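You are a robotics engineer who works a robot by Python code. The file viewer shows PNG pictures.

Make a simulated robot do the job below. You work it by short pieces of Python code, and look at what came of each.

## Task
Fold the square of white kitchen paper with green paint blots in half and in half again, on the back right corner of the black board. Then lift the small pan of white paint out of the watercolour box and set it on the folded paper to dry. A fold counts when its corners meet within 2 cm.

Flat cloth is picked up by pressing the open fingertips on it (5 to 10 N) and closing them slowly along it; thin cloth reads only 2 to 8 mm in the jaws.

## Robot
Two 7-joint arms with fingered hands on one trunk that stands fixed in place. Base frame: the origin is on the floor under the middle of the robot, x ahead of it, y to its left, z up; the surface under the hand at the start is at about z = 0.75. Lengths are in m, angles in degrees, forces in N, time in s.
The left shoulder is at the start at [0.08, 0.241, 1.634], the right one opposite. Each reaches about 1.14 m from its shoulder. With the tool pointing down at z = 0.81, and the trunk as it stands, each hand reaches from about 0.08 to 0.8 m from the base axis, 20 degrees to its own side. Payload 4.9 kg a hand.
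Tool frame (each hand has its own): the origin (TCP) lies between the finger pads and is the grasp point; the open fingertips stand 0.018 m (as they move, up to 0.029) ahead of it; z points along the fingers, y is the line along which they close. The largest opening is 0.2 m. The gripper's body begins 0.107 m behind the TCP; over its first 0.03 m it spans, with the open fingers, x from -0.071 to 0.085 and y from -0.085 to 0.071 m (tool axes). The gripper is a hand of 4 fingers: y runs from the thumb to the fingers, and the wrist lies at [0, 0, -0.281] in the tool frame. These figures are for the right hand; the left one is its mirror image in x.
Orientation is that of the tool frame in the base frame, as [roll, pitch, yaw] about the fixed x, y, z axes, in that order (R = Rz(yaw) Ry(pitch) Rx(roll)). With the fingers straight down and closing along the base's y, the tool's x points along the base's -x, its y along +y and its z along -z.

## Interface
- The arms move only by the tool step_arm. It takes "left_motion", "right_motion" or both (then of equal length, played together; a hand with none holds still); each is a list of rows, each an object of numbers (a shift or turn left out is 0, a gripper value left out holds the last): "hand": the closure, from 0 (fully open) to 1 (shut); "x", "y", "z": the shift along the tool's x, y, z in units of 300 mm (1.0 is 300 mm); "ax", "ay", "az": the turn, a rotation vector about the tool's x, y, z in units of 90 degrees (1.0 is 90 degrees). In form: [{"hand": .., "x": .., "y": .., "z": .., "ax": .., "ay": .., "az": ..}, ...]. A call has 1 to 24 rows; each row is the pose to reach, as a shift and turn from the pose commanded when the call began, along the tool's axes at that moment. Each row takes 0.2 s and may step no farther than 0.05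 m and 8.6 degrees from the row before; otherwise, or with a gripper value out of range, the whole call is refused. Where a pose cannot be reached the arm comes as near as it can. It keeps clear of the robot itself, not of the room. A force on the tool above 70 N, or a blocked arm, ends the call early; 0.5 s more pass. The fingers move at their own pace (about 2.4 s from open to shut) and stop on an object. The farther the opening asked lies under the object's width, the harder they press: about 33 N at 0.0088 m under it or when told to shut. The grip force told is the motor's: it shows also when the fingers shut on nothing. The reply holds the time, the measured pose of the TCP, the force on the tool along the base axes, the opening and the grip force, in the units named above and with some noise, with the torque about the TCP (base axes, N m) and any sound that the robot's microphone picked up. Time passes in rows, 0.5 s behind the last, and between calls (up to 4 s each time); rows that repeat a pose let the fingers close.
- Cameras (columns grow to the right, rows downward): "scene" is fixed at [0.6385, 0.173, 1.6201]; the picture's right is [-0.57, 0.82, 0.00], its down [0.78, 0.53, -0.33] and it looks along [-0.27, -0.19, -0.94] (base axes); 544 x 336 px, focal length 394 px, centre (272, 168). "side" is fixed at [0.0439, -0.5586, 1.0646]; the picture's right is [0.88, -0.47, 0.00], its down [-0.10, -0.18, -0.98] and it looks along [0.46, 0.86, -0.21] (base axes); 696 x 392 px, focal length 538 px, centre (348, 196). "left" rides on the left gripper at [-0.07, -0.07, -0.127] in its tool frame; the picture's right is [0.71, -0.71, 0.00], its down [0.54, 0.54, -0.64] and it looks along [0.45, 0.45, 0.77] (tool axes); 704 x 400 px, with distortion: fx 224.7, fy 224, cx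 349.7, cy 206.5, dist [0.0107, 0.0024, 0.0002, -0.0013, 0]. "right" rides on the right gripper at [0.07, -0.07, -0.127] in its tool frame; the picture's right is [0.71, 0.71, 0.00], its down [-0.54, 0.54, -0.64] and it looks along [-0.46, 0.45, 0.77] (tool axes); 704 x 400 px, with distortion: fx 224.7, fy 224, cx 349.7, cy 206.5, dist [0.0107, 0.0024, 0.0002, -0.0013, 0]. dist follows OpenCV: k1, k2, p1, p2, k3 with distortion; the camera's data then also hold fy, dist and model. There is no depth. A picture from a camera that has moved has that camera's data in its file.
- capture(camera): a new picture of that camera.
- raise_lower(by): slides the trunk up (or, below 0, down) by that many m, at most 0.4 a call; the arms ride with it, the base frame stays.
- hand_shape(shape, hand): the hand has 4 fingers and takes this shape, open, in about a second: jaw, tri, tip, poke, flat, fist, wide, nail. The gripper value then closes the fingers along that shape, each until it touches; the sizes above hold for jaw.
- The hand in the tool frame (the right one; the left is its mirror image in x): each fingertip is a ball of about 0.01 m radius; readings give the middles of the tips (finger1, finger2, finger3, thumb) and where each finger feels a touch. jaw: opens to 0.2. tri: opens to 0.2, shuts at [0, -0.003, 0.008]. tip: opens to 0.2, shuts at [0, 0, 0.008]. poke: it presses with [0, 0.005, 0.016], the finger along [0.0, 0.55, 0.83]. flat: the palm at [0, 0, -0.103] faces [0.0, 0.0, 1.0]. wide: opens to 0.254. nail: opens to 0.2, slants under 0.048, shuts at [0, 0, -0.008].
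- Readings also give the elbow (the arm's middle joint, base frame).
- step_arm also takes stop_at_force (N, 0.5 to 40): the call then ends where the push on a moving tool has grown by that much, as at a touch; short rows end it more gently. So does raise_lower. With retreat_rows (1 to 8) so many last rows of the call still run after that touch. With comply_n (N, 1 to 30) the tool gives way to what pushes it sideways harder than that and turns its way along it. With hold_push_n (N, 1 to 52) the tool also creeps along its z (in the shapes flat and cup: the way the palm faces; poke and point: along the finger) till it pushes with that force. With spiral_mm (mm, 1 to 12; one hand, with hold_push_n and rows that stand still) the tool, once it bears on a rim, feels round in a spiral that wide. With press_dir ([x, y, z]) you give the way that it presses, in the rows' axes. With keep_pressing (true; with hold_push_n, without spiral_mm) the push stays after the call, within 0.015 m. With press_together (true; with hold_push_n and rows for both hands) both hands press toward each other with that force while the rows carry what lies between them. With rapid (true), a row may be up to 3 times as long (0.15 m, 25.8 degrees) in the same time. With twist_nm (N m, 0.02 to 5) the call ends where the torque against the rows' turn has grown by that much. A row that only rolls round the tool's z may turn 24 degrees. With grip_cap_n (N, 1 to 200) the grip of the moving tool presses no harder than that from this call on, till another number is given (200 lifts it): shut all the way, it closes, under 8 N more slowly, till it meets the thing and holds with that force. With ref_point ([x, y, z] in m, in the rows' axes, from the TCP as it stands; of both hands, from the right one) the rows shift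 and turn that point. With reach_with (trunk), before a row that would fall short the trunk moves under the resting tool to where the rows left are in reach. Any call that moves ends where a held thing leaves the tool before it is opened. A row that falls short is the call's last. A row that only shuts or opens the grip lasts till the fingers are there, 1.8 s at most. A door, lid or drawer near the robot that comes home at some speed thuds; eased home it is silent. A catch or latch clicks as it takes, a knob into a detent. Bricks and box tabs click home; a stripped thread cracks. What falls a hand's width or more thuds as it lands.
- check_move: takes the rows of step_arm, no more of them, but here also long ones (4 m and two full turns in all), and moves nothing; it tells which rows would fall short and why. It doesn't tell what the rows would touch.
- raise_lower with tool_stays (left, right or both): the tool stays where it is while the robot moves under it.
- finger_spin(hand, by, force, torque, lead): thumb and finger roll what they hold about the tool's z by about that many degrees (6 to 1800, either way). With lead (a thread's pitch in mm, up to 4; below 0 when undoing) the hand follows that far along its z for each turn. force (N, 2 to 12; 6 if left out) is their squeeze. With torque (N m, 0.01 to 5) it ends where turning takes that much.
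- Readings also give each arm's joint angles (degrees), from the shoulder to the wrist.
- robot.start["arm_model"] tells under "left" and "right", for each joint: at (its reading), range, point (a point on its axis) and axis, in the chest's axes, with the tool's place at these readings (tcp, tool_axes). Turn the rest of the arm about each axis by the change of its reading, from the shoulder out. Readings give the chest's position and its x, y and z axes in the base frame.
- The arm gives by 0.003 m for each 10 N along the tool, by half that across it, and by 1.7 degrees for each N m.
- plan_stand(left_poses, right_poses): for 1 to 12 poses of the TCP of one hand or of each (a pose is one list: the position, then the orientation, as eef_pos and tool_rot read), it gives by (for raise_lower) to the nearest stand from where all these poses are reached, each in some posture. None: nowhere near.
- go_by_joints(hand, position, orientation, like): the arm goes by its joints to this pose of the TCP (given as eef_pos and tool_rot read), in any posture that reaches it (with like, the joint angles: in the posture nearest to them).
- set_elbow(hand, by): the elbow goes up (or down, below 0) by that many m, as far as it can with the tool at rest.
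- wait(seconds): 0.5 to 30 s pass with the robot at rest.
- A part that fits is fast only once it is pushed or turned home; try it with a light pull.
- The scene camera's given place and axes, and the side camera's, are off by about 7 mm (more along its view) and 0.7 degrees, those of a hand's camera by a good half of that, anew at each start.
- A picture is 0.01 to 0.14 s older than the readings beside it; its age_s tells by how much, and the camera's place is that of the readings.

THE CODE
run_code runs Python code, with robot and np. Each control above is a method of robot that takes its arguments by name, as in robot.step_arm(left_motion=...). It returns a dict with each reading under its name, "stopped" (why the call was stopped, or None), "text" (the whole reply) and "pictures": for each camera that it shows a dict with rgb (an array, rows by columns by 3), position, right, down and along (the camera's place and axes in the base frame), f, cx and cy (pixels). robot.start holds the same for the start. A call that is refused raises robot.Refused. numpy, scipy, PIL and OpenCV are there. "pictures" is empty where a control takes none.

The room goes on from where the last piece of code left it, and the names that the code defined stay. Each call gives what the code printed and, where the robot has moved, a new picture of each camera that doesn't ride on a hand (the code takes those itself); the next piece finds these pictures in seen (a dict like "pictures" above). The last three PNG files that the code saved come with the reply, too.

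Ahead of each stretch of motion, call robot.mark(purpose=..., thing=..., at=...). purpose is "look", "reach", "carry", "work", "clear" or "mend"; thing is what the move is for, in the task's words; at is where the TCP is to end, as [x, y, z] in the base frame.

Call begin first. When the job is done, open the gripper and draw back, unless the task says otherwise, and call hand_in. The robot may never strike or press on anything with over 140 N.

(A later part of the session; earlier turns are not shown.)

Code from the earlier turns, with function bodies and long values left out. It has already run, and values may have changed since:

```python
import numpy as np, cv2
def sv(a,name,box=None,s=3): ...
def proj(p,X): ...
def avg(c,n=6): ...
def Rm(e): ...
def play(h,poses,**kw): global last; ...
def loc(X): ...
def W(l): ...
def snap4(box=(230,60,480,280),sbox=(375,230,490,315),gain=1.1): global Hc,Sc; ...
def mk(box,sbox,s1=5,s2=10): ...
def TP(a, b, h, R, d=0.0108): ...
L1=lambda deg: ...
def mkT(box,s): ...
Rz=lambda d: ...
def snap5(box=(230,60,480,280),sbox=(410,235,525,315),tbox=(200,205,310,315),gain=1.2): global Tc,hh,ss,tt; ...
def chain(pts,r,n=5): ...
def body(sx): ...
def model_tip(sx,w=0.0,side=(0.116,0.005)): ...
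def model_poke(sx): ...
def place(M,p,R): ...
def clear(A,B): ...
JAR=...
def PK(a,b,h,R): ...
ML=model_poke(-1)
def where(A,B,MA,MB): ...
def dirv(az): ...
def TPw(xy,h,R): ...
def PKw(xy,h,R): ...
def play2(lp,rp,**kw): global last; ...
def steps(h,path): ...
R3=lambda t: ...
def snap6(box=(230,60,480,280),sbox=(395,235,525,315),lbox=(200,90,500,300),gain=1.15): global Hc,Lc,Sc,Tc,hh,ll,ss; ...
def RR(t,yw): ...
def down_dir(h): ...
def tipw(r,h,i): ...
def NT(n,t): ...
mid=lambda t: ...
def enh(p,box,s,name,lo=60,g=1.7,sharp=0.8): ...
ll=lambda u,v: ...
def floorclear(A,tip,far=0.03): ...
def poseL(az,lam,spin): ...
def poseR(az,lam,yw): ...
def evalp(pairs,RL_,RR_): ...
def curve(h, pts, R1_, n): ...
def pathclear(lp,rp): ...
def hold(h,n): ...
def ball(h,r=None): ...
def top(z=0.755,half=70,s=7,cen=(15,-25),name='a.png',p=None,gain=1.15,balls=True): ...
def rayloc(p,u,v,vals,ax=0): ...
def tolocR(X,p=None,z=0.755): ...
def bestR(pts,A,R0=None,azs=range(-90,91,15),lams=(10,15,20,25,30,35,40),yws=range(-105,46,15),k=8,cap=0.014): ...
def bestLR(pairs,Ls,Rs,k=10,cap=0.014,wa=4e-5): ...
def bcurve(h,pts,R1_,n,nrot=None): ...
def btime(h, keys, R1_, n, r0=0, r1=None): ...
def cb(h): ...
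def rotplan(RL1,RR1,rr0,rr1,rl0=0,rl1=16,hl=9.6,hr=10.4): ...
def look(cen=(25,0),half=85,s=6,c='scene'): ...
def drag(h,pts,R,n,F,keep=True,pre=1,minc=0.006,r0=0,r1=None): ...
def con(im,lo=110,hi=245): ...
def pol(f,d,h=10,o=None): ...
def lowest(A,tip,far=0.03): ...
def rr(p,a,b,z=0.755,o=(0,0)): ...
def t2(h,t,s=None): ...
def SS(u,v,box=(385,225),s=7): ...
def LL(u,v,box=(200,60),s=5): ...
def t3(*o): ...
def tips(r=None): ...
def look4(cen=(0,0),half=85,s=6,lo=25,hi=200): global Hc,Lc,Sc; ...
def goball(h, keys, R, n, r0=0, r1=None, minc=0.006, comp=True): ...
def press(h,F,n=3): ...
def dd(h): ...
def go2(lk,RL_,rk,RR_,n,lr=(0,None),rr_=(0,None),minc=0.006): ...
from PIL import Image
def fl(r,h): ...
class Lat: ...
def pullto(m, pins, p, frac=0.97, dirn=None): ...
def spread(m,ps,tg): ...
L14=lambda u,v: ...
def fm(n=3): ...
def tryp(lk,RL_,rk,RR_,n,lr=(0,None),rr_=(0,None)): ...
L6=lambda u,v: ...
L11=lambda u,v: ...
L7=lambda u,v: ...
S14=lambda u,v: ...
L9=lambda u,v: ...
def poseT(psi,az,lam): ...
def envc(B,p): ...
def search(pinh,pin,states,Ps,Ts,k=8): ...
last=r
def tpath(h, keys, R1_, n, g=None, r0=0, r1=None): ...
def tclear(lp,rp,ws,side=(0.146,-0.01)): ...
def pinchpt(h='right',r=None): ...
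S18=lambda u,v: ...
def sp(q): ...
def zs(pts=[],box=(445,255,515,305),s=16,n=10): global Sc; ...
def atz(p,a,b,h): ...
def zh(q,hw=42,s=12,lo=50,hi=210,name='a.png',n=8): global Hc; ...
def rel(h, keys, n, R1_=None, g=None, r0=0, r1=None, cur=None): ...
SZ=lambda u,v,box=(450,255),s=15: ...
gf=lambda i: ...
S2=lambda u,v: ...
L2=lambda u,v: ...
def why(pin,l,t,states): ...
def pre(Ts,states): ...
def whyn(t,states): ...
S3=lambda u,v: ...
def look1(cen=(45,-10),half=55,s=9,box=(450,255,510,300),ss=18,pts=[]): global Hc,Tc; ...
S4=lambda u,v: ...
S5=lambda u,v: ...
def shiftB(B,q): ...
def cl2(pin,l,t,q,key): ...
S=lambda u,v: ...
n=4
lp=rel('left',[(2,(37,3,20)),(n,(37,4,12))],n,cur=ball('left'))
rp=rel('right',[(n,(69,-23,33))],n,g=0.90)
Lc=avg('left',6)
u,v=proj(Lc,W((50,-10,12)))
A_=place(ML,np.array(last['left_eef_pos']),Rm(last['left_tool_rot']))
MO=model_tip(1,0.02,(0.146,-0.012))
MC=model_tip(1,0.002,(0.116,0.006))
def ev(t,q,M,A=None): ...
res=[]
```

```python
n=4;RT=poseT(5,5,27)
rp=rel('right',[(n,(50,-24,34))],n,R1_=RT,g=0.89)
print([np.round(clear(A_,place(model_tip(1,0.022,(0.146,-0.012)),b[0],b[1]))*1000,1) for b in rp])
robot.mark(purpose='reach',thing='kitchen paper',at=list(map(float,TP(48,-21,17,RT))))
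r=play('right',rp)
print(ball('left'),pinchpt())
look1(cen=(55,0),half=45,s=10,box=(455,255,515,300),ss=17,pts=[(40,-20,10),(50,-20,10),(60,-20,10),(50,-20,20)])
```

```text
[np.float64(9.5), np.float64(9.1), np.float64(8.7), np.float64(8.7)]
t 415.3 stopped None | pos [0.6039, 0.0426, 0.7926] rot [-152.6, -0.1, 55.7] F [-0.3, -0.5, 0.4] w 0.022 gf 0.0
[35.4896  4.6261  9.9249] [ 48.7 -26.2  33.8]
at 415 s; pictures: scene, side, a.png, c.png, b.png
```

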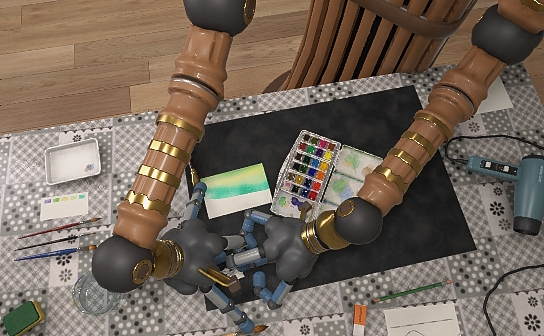

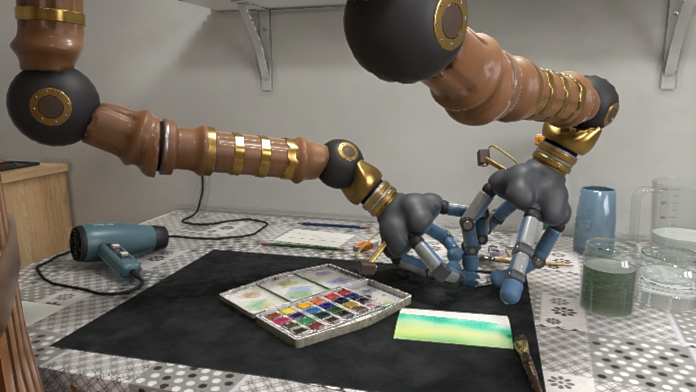

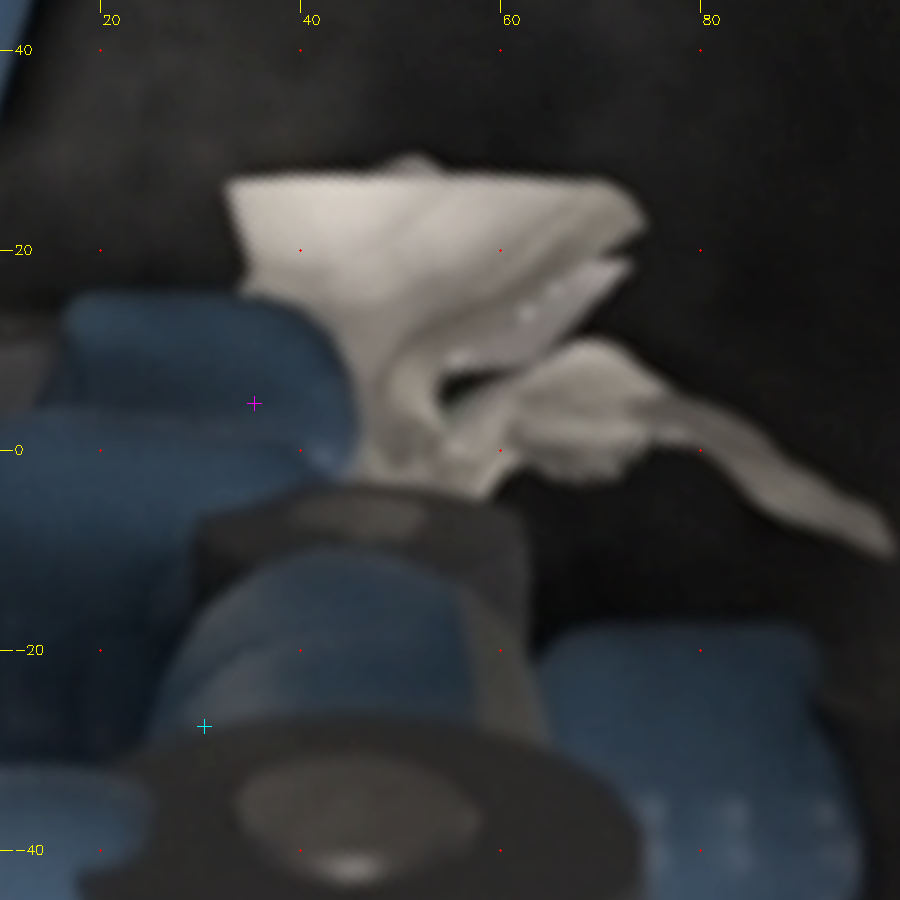

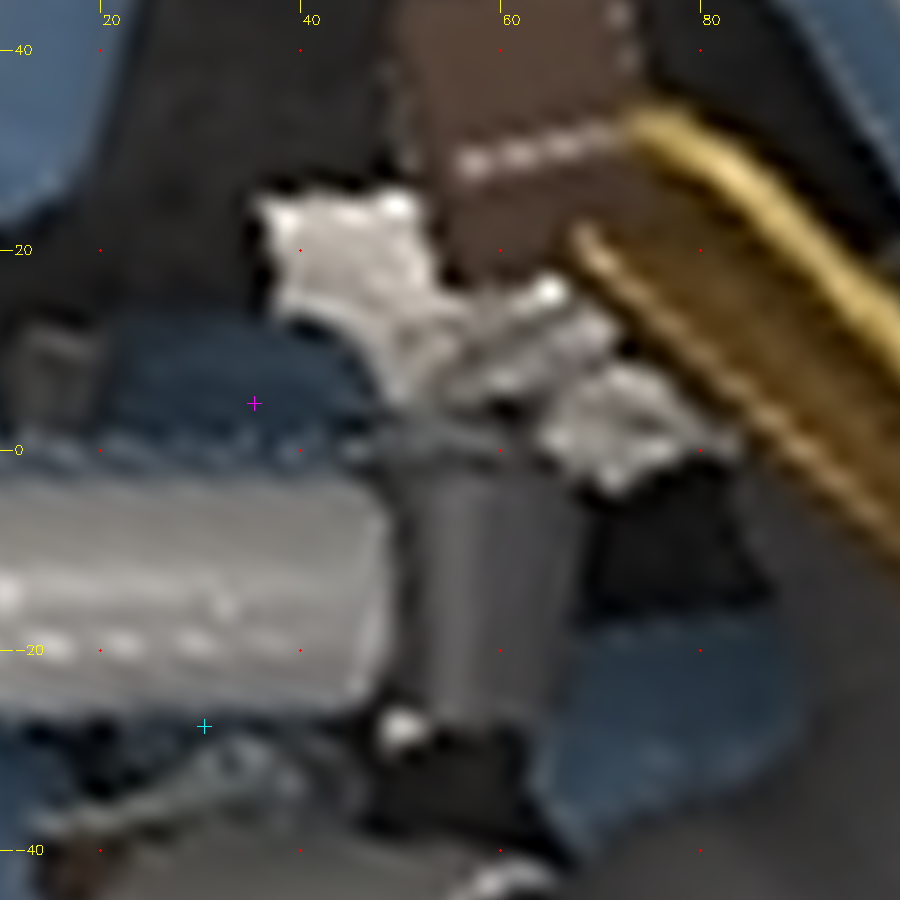

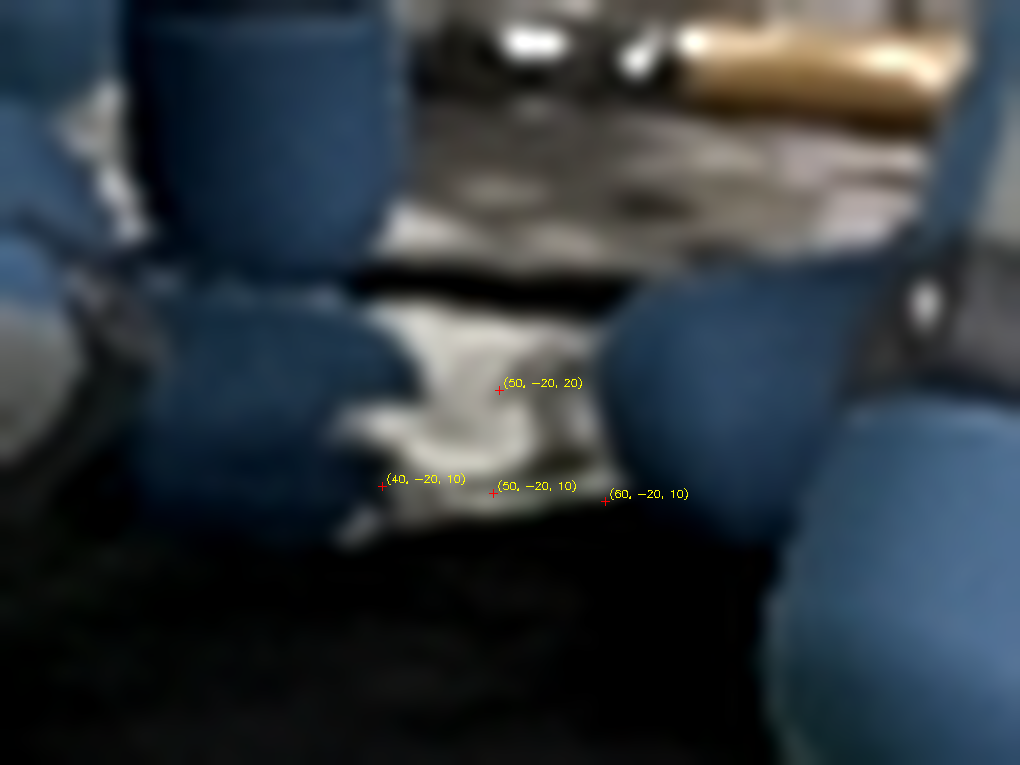

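```python
Sc=avg('side',16)
box=(465,265,505,295);s=26
im=Sc['rgb'][box[1]:box[3],box[0]:box[2]].astype(np.float32)
g_=im.mean(2,keepdims=True);im=np.clip((g_+(im-g_)*3-10)*1.3,0,255).astype(np.uint8)
Image.fromarray(cv2.resize(im,None,fx=s,fy=s,interpolation=cv2.INTER_LANCZOS4)).save('b.png')
A_=place(ML,np.array(last['left_eef_pos']),Rm(last['left_tool_rot']))
MO=model_tip(1,0.022,(0.146,-0.012))
for t in [(5,5,27),(8,8,21),(10,10,22),(5,5,22),(12,12,25)]:
    print(t,np.round(ev(t,(44,-22,20),MO)),np.round(ev(t,(44,-22,14.5),MC)))
for q in [(50,-22,25),(58,-16,30),(64,-8,32),(66,0,32),(66,8,32),(63,16,32),(59,24,30),(55,31,26),(50,36,22)]:
    print(q,[ (t,tuple(int(round(x)) for x in ev(t,q,MC))) for t in [(8,8,30),(5,5,38),(5,5,45),(-5,-5,42),(15,15,45)]])
```

```text
(5, 5, 27) [ 4. 11. 28.] [ 5.  6. 25.]
(8, 8, 21) [ 1. 16. 44.] [ 7.  7. 41.]
(10, 10, 22) [ 1. 15. 44.] [ 7.  7. 41.]
(5, 5, 22) [ 1. 15. 39.] [ 6.  7. 36.]
(12, 12, 25) [ 3. 13. 40.] [ 6.  7. 38.]
(50, -22, 25) [((8, 8, 30), (5, 17, 25)), ((5, 5, 38), (5, 16, 7)), ((5, 5, 45), (6, 13, 1)), ((-5, -5, 42), (6, 15, -15)), ((15, 15, 45), (6, 13, 12))]
(58, -16, 30) [((8, 8, 30), (0, 22, 28)), ((5, 5, 38), (2, 21, 10)), ((5, 5, 45), (4, 18, 1)), ((-5, -5, 42), (3, 20, -13)), ((15, 15, 45), (4, 18, 13))]
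(64, -8, 32) [((8, 8, 30), (-4, 24, 32)), ((5, 5, 38), (-1, 23, 14)), ((5, 5, 45), (3, 20, 6)), ((-5, -5, 42), (1, 22, -9)), ((15, 15, 45), (3, 20, 14))]
(66, 0, 32) [((8, 8, 30), (-8, 11, 37)), ((5, 5, 38), (-3, 10, 20)), ((5, 5, 45), (2, 9, 13)), ((-5, -5, 42), (0, 10, -4)), ((15, 15, 45), (2, 9, 16))]
(66, 8, 32) [((8, 8, 30), (-9, 11, 43)), ((5, 5, 38), (-3, 10, 27)), ((5, 5, 45), (2, 9, 14)), ((-5, -5, 42), (0, 10, 2)), ((15, 15, 45), (2, 9, 18))]
(63, 16, 32) [((8, 8, 30), (-9, 11, 49)), ((5, 5, 38), (-3, 10, 34)), ((5, 5, 45), (2, 9, 19)), ((-5, -5, 42), (0, 10, 11)), ((15, 15, 45), (2, 9, 25))]
(59, 24, 30) [((8, 8, 30), (-4, 9, 53)), ((5, 5, 38), (0, 8, 38)), ((5, 5, 45), (3, 7, 23)), ((-5, -5, 42), (2, 8, 19)), ((15, 15, 45), (4, 7, 31))]
(55, 31, 26) [((8, 8, 30), (2, 5, 58)), ((5, 5, 38), (5, 4, 41)), ((5, 5, 45), (7, 3, 27)), ((-5, -5, 42), (6, 4, 26)), ((15, 15, 45), (8, 3, 37))]
(50, 36, 22) [((8, 8, 30), (7, 1, 61)), ((5, 5, 38), (8, 0, 44)), ((5, 5, 45), (11, -1, 31)), ((-5, -5, 42), (9, 0, 32)), ((15, 15, 45), (11, -1, 41))]
at 415 s; pictures: b.png
```

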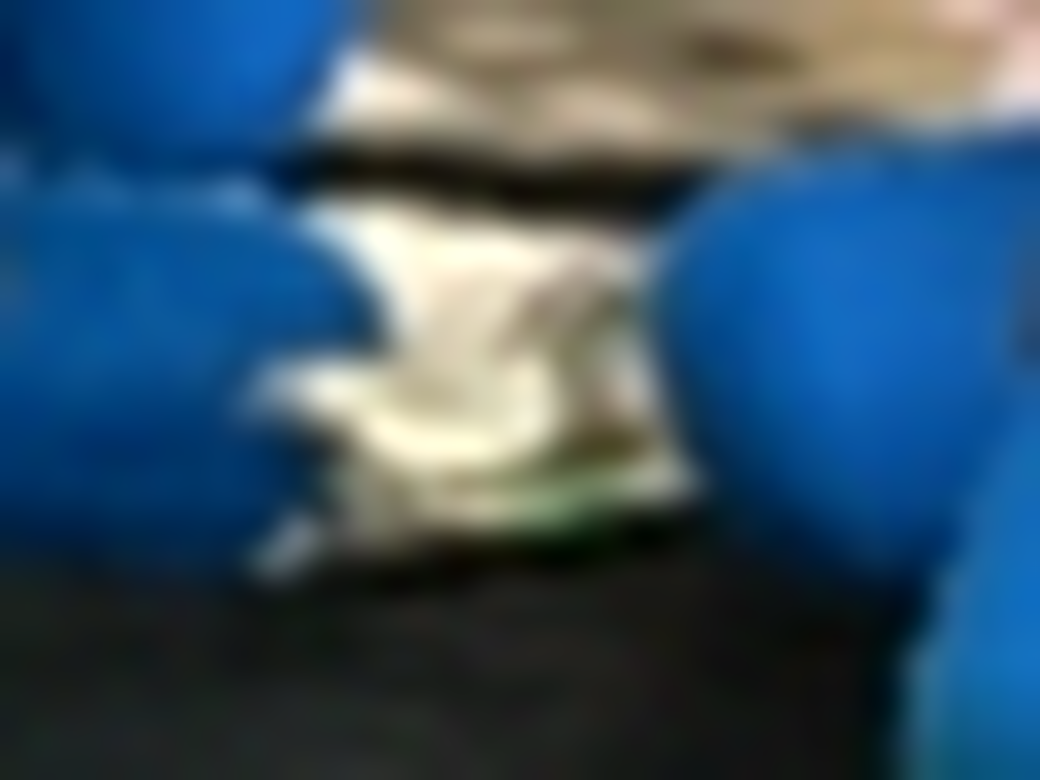

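```python
n=4;RT=poseT(8,8,24)
rp=rel('right',[(2,(46.5,-22,27)),(n,(46,-20,19.5))],n,R1_=RT,g=0.89)
print([np.round(clear(A_,place(model_tip(1,0.022,(0.146,-0.012)),b[0],b[1]))*1000,1) for b in rp])
r=play('right',rp)
print(ball('left'),pinchpt(),ball('right'),loc(tipw(last,'right',1)))
look1(cen=(55,0),half=45,s=10,box=(455,255,515,300),ss=17,pts=[(40,-20,10),(50,-20,10),(60,-20,10),(50,-20,20)])
```

```text
[np.float64(5.9), np.float64(4.4), np.float64(2.9), np.float64(1.7)]
t 416.6 stopped None | pos [0.6057, 0.051, 0.7782] rot [-155.6, 0.0, 58.5] F [0.1, 0.7, 0.1] w 0.022 gf 0.1
[35.5219  4.7136 10.5842] [ 45.2 -18.8  19.2] [ 26.5458 -21.061   27.3663] [ 63.7595 -16.451   11.0167]
at 417 s; pictures: scene, side, a.png, c.png, b.png
```

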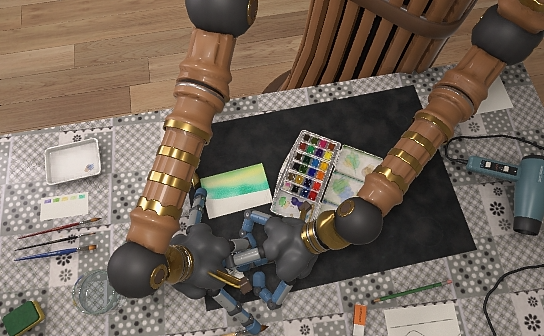

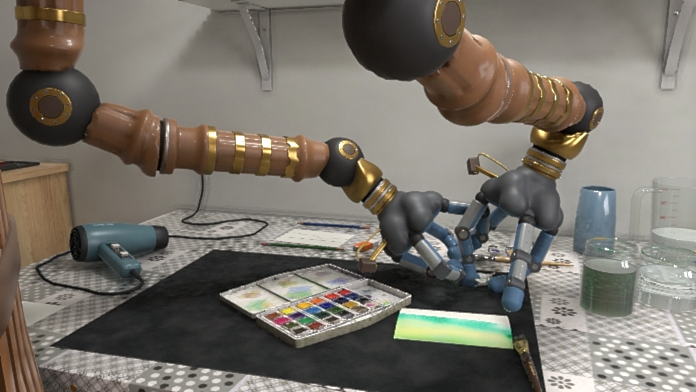

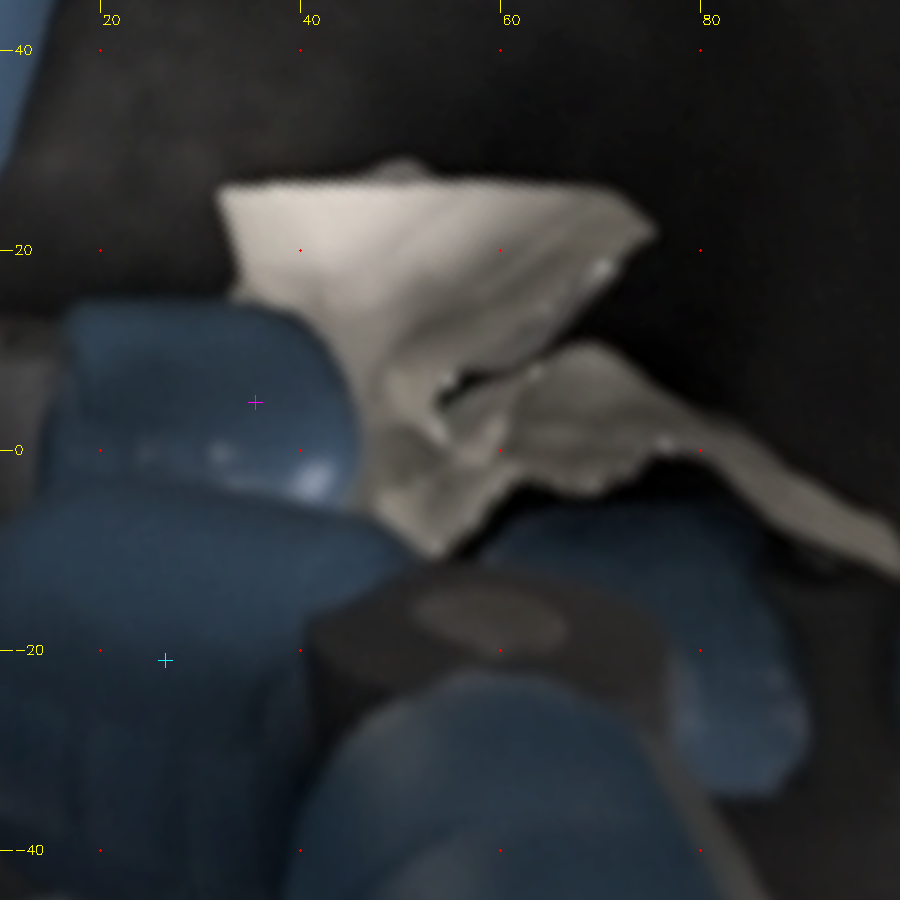

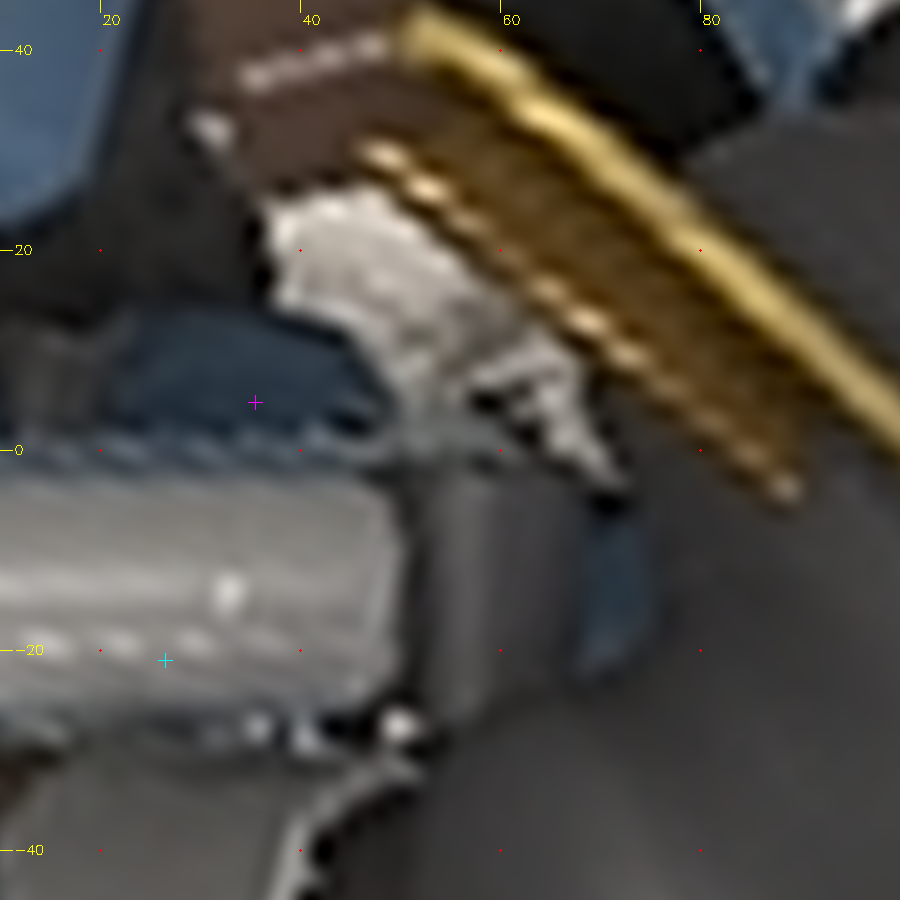

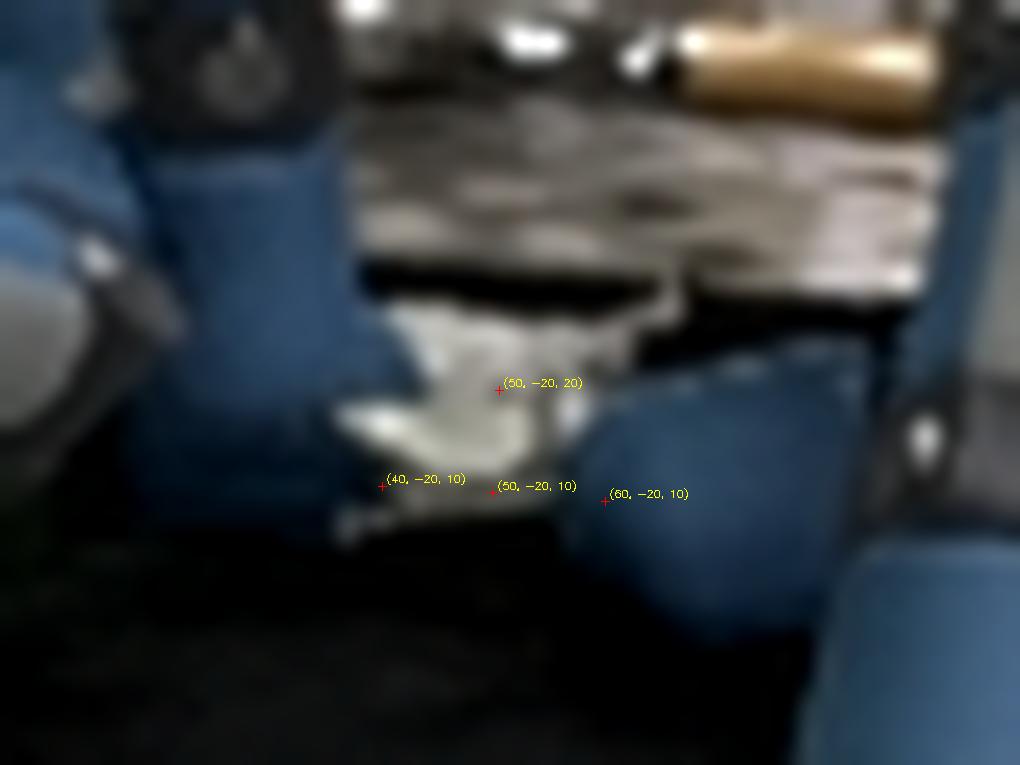

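```python
n=6
gs=[0.92,0.95,0.975,1,1,1]
rp=rel('right',[(4,(45,-19.5,17.5)),(n,(45,-19.5,17.5))],n,g=lambda i:gs[i-1])
robot.mark(purpose='work',thing='kitchen paper',at=list(map(float,rp[-1][0])))
r=play('right',rp,grip_cap_n=9)
print(ball('left'),pinchpt(),ball('right'),loc(tipw(last,'right',1)))
look1(cen=(55,0),half=45,s=10,box=(455,255,515,300),ss=17,pts=[])
```

```text
t 419.6 stopped None | pos [0.6069, 0.0506, 0.7759] rot [-155.6, 0.0, 58.5] F [-0.3, -0.3, -0.4] w 0.0119 gf 8.7
[35.8086  4.9884  8.2765] [ 48.1 -18.4  19.8] [ 39.147  -19.4442  23.4861] [ 57.1082 -17.2784  16.1591]
at 425 s; pictures: scene, side, a.png, c.png, b.png
```

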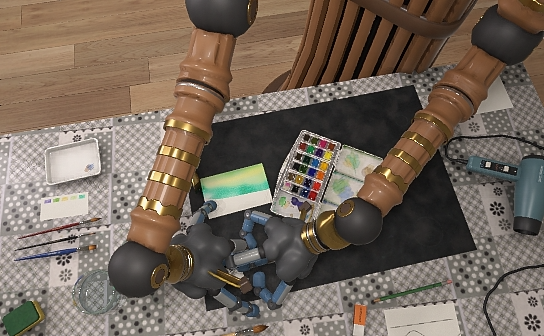

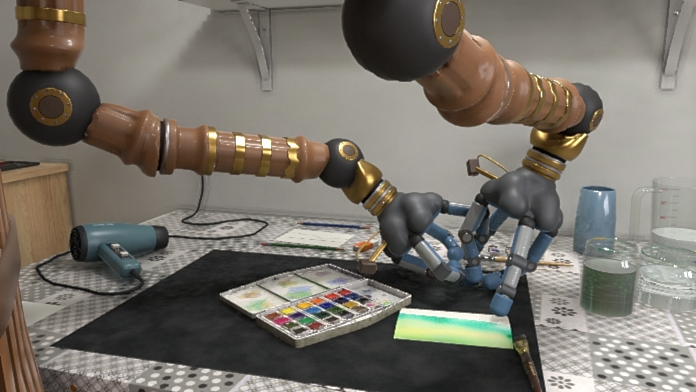

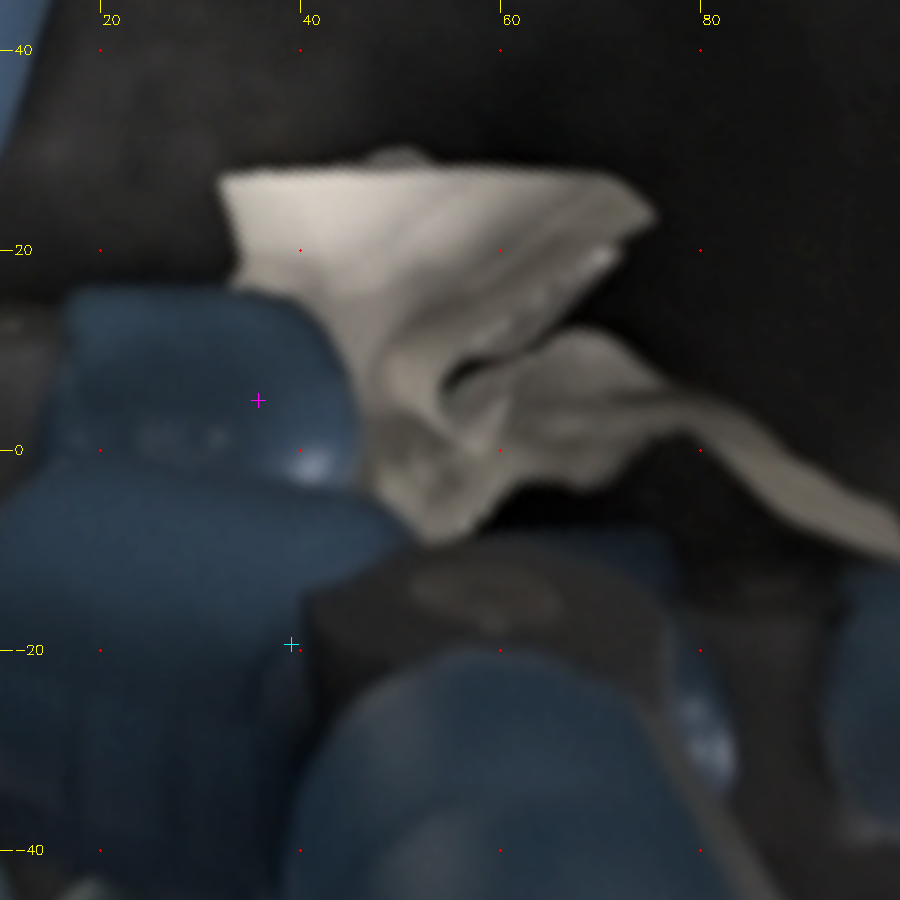

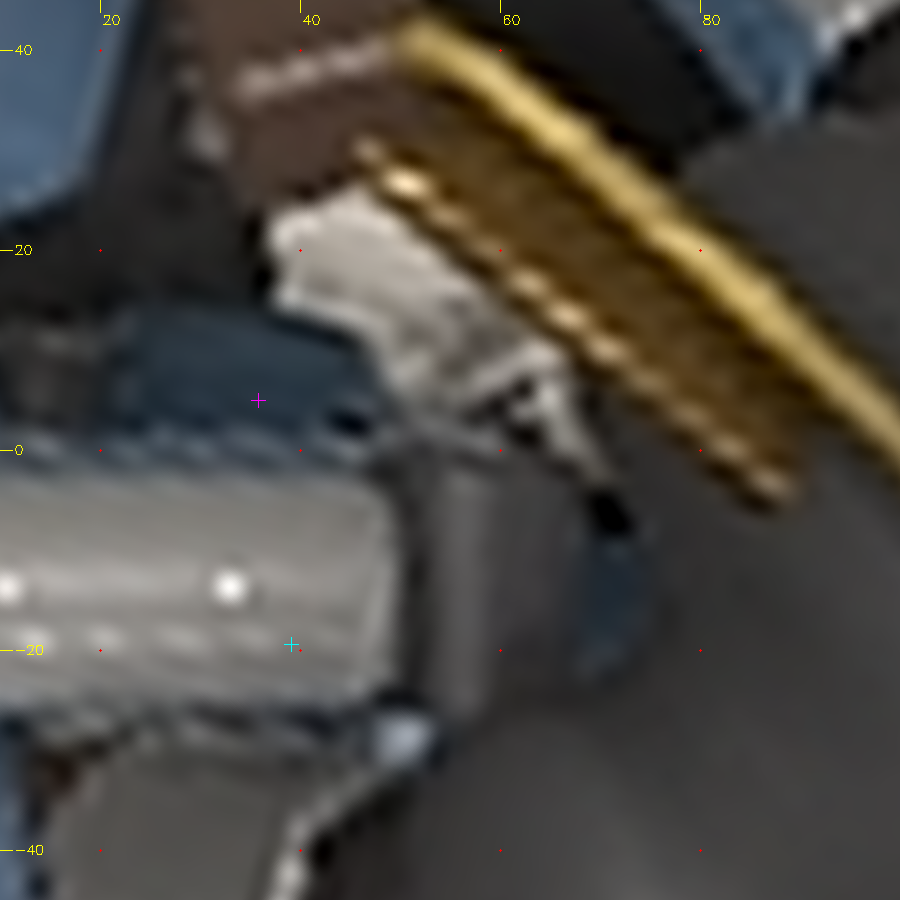

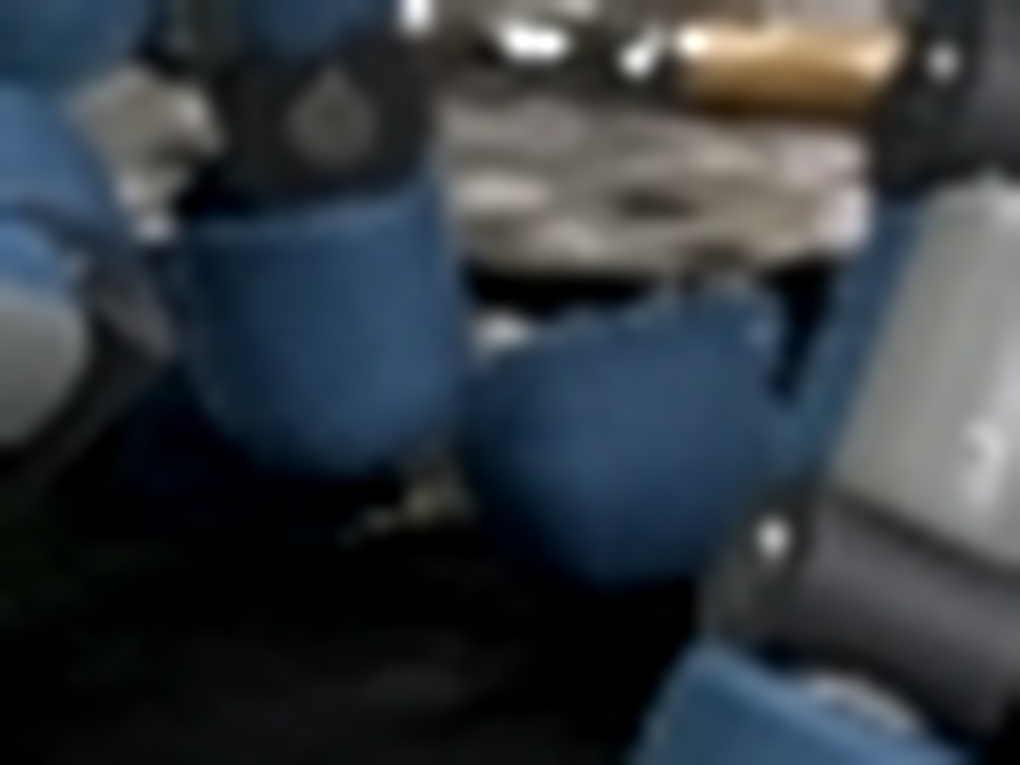

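```python
print(last['text'])
zs([],box=(465,262,505,295),s=26,n=4)
Lc=avg('left',3);u,v=proj(Lc,W((45,-12,12)))
sv(con(Lc['rgb'],10,160),'c.png',(int(u-50),int(v-40),int(u+50),int(v+40)),10)
```

```text
t: 419.6
left_eef_pos: [0.6055, 0.0815, 0.7659]
left_tool_rot: [129.5, 0.3, 50.3]
left_ft_force: [0.1, 2.0, 5.7]
left_mean force: [0.05, -0.13, 5.65]
left_still pressing with: 7
left_torque: [0.01, -0.01, -0.04]
left_grip_width: 0.0002
left_finger_force: 0.1
left_shape: poke
left_fingertips: [[-0.0329, 0.0003, -0.0385], [0.0003, 0.0337, -0.0386], [0.0338, 0.0001, -0.0392], [-0.0002, -0.0002, 0.0086]]
left_joint angles: [-13.3, -11.2, 7.7, 92.8, 40.5, -43.6, -53.7]
left_elbow: [0.0369, 0.2557, 1.0471]
right_eef_pos: [0.6069, 0.0506, 0.7759]
right_tool_rot: [-155.6, 0.0, 58.5]
right_ft_force: [-0.3, -0.3, -0.4]
right_mean force: [-0.22, -0.26, 0.16]
right_torque: [-0.01, 0.0, 0.02]
right_grip_width: 0.0119
right_finger_force: 8.7
right_shape: tip
right_fingertips: [[0.1197, 0.0001, 0.0045], [-0.0005, 0.0097, 0.0041], [-0.1163, -0.0001, 0.0063], [-0.0002, -0.0098, 0.0049]]
right_joint angles: [-24.9, 30.1, 8.8, 52.7, 14.0, -98.4, 49.4]
right_elbow: [0.3178, -0.1342, 1.1271]
right joints allow a turn about the tool's z of: [130.0, -230.0]
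trunk travel left (down, up): [-0.512, 0.328]
chest position: [0.0043, 0.0006, 1.4953]
chest axes: [[1.0, 0.0001, -0.0029], [-0.0001, 1.0, -0.0007], [0.0029, 0.0007, 1.0]]
at 433 s; pictures: b.png, c.png
```

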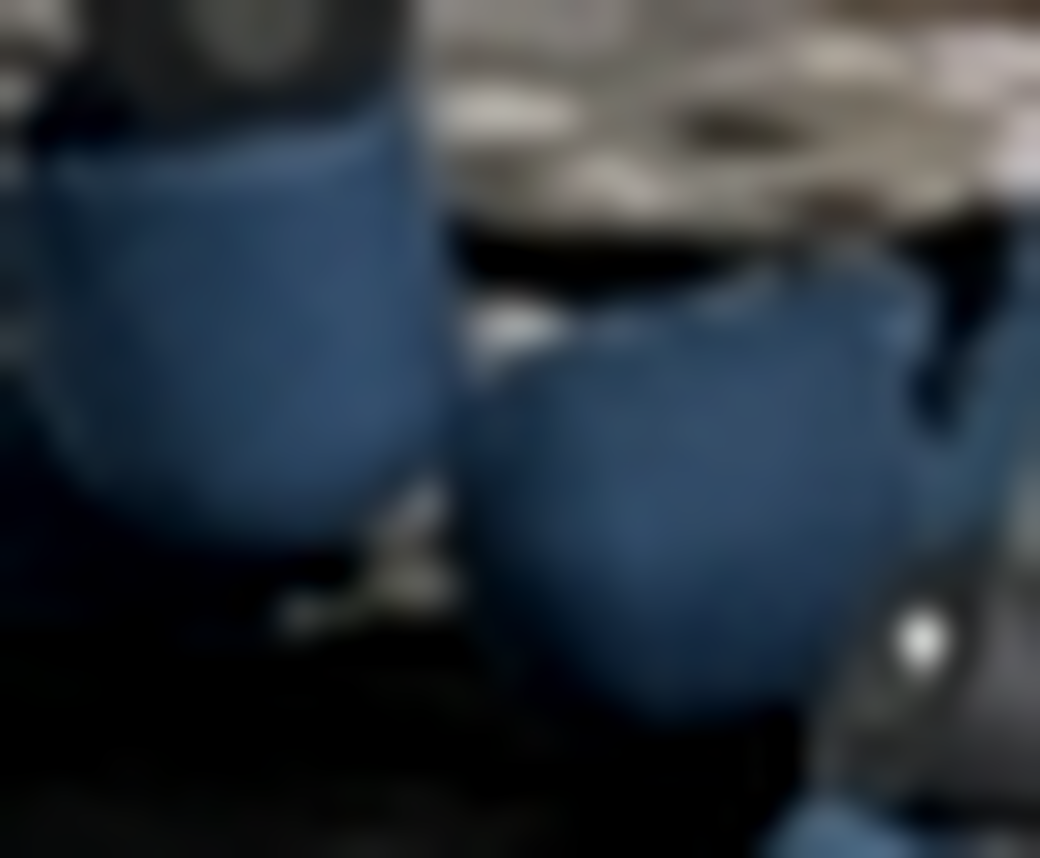

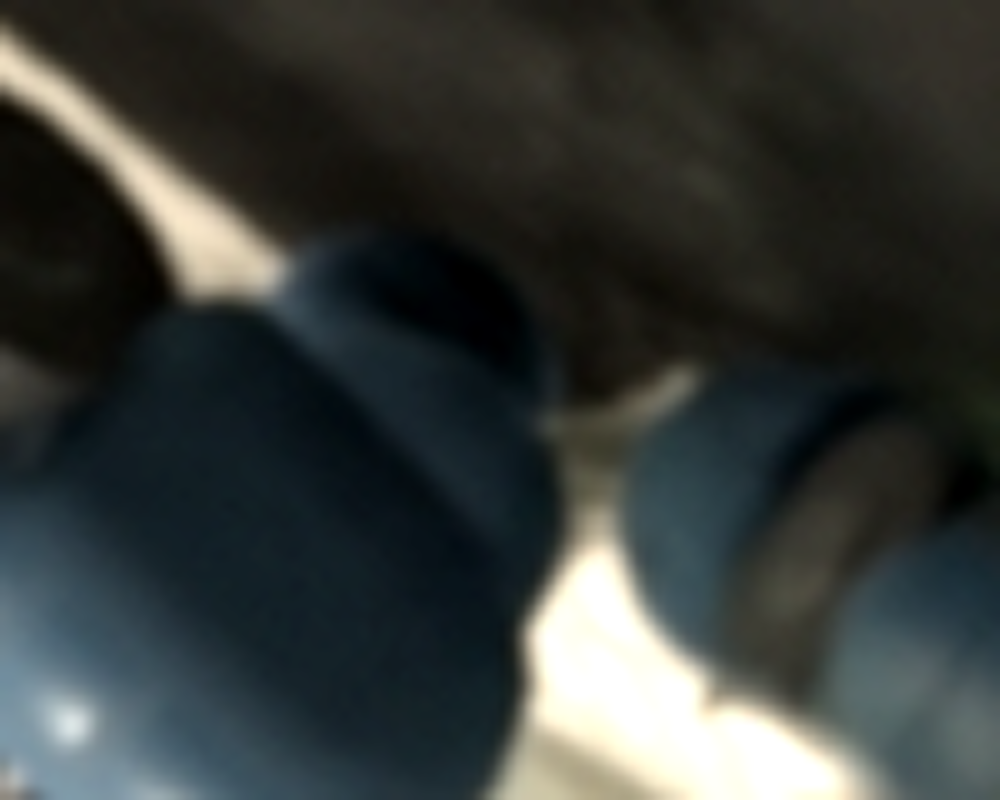

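```python
n=3
rp=rel('right',[(n,(54,-20,29))],n,R1_=poseT(10,10,30),g=1)
r=play('right',rp)
print(ball('left'),pinchpt(),last['right_fingertips'])
look1(cen=(55,0),half=45,s=10,box=(455,255,515,300),ss=17,pts=[])
```

```text
t 434.5 stopped None | pos [0.6098, 0.0463, 0.7849] rot [-149.7, 0.2, 60.5] F [1.2, 0.4, -1.5] w 0.0097 gf 8.7
[34.6727  4.6228  9.2344] [ 51.9 -19.5  28.3] [[0.1148, 0.0005, 0.0071], [0.0002, 0.0091, 0.0049], [-0.1163, -0.0001, 0.0063], [0.0003, -0.0097, 0.0061]]
at 440 s; pictures: scene, side, a.png, c.png, b.png
```

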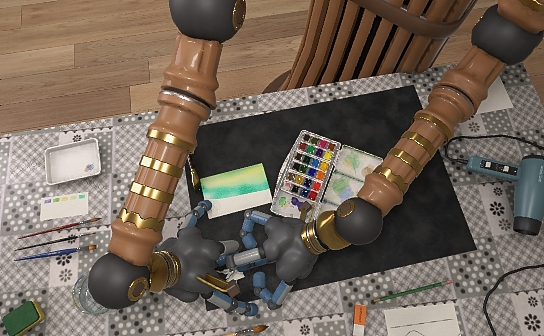

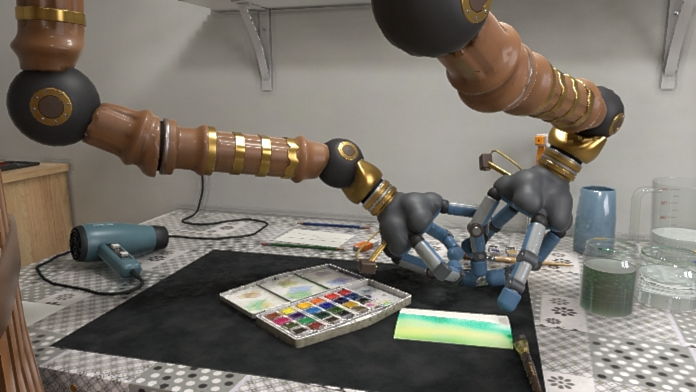

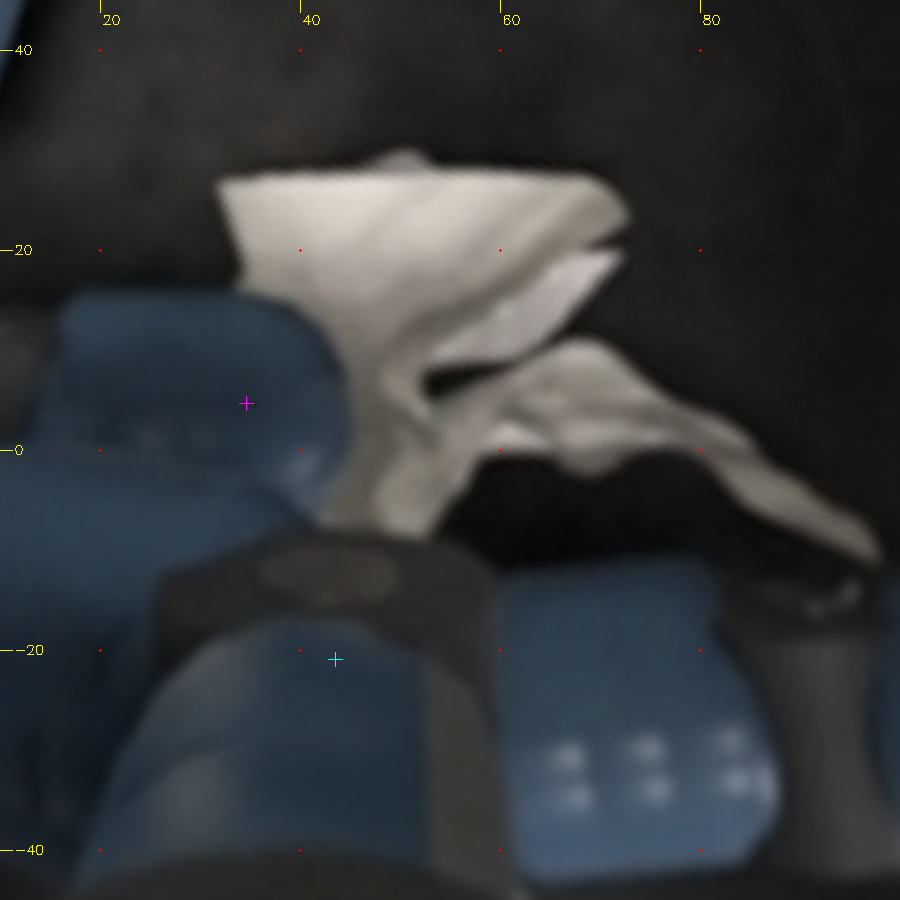

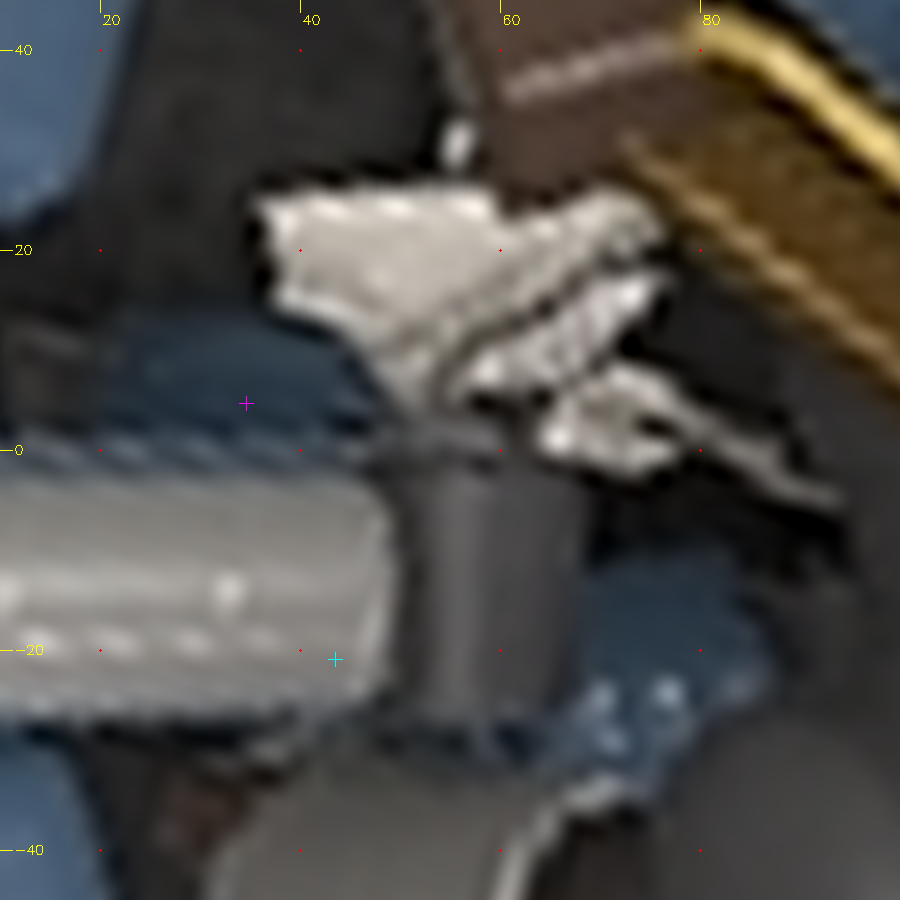

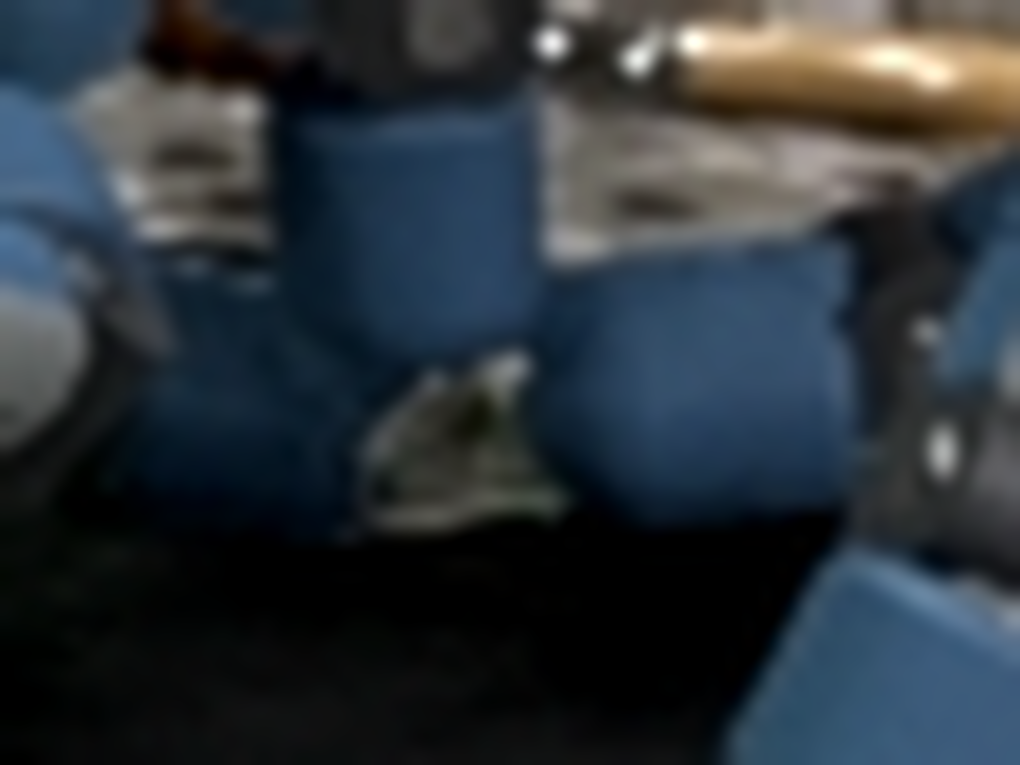

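```python
A_=place(ML,np.array(last['left_eef_pos']),Rm(last['left_tool_rot']))
MC=model_tip(1,0.001,(0.116,0.006))
def chk(rp,M=None):
    o=[]
    for b in rp:
        B=place(MC if M is None else M,b[0],b[1]);o.append((round(clear(A_,B)*1000),round(floorclear(B,b[0],0.045)*1000),round(clear(B,JAR)*1000)))
    return o
n=12
rp=rel('right',[(3,(59,-14,30)),(5,(65,-4,29)),(7,(66,7,29)),(9,(62,19,28)),(n,(51,32,26))],n,R1_=poseT(14,14,45),r1=4,g=1)
print(chk(rp))
rp2=rel('right',[(3,(59,-14,30)),(5,(65,-4,29)),(7,(66,7,29)),(9,(62,19,28)),(n,(51,32,26))],n,R1_=poseT(12,14,46),r1=4,g=1)
print(chk(rp2))
```

```text
[(4, 18, 26), (2, 18, 24), (2, 19, 20), (1, 18, 12), (0, 18, 11), (0, 5, 13), (-1, 5, 16), (-1, 4, 20), (-1, 4, 24), (0, 3, 29), (2, 3, 33), (4, 2, 38)]
[(3, 17, 25), (2, 17, 23), (1, 16, 19), (1, 15, 11), (0, 15, 11), (0, 2, 12), (-1, 2, 15), (0, 2, 19), (0, 1, 24), (1, 0, 28), (3, 0, 33), (6, -1, 37)]
at 440 s; pictures: none, as the robot has not moved
```

```python
n=13
rp=rel('right',[(3,(60,-16,30)),(5,(67,-8,30)),(7,(69.5,4,30)),(9,(67,17,30)),(11,(60,27,29)),(n,(52,32,27))],n,R1_=poseT(14,14,46),r1=5,g=1)
c=chk(rp);print(c)
if min(min(x) for x in c)>=1:
    robot.mark(purpose='work',thing='kitchen paper',at=list(map(float,rp[-1][0])))
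    r=play('right',rp,stop_at_force=8)
    print(ball('left'),pinchpt(),last['right_fingertips'],last['left_ft_force'])
    look1(cen=(55,10),half=45,s=10,box=(455,250,515,295),ss=17,pts=[])
```

```text
[(5, 18, 25), (4, 18, 23), (3, 18, 20), (3, 19, 15), (4, 19, 8), (4, 19, 9), (3, 6, 12), (3, 6, 16), (3, 6, 20), (2, 5, 25), (4, 5, 30), (4, 4, 33), (5, 3, 36)]
t 441.8 stopped None | pos [0.6172, 0.0435, 0.7854] rot [-143.3, 0.3, 62.5] F [-0.7, -0.6, -0.1] w 0.0095 gf 8.3
[35.7782  5.0734  9.3977] [ 58.9 -17.2  29.2] [[0.1148, 0.0005, 0.0071], [0.0002, 0.0091, 0.0049], [-0.1163, -0.0001, 0.0063], [0.0003, -0.0097, 0.0061]] [-0.2, 1.2, 7.8]
at 447 s; pictures: scene, side, a.png, c.png, b.png
```

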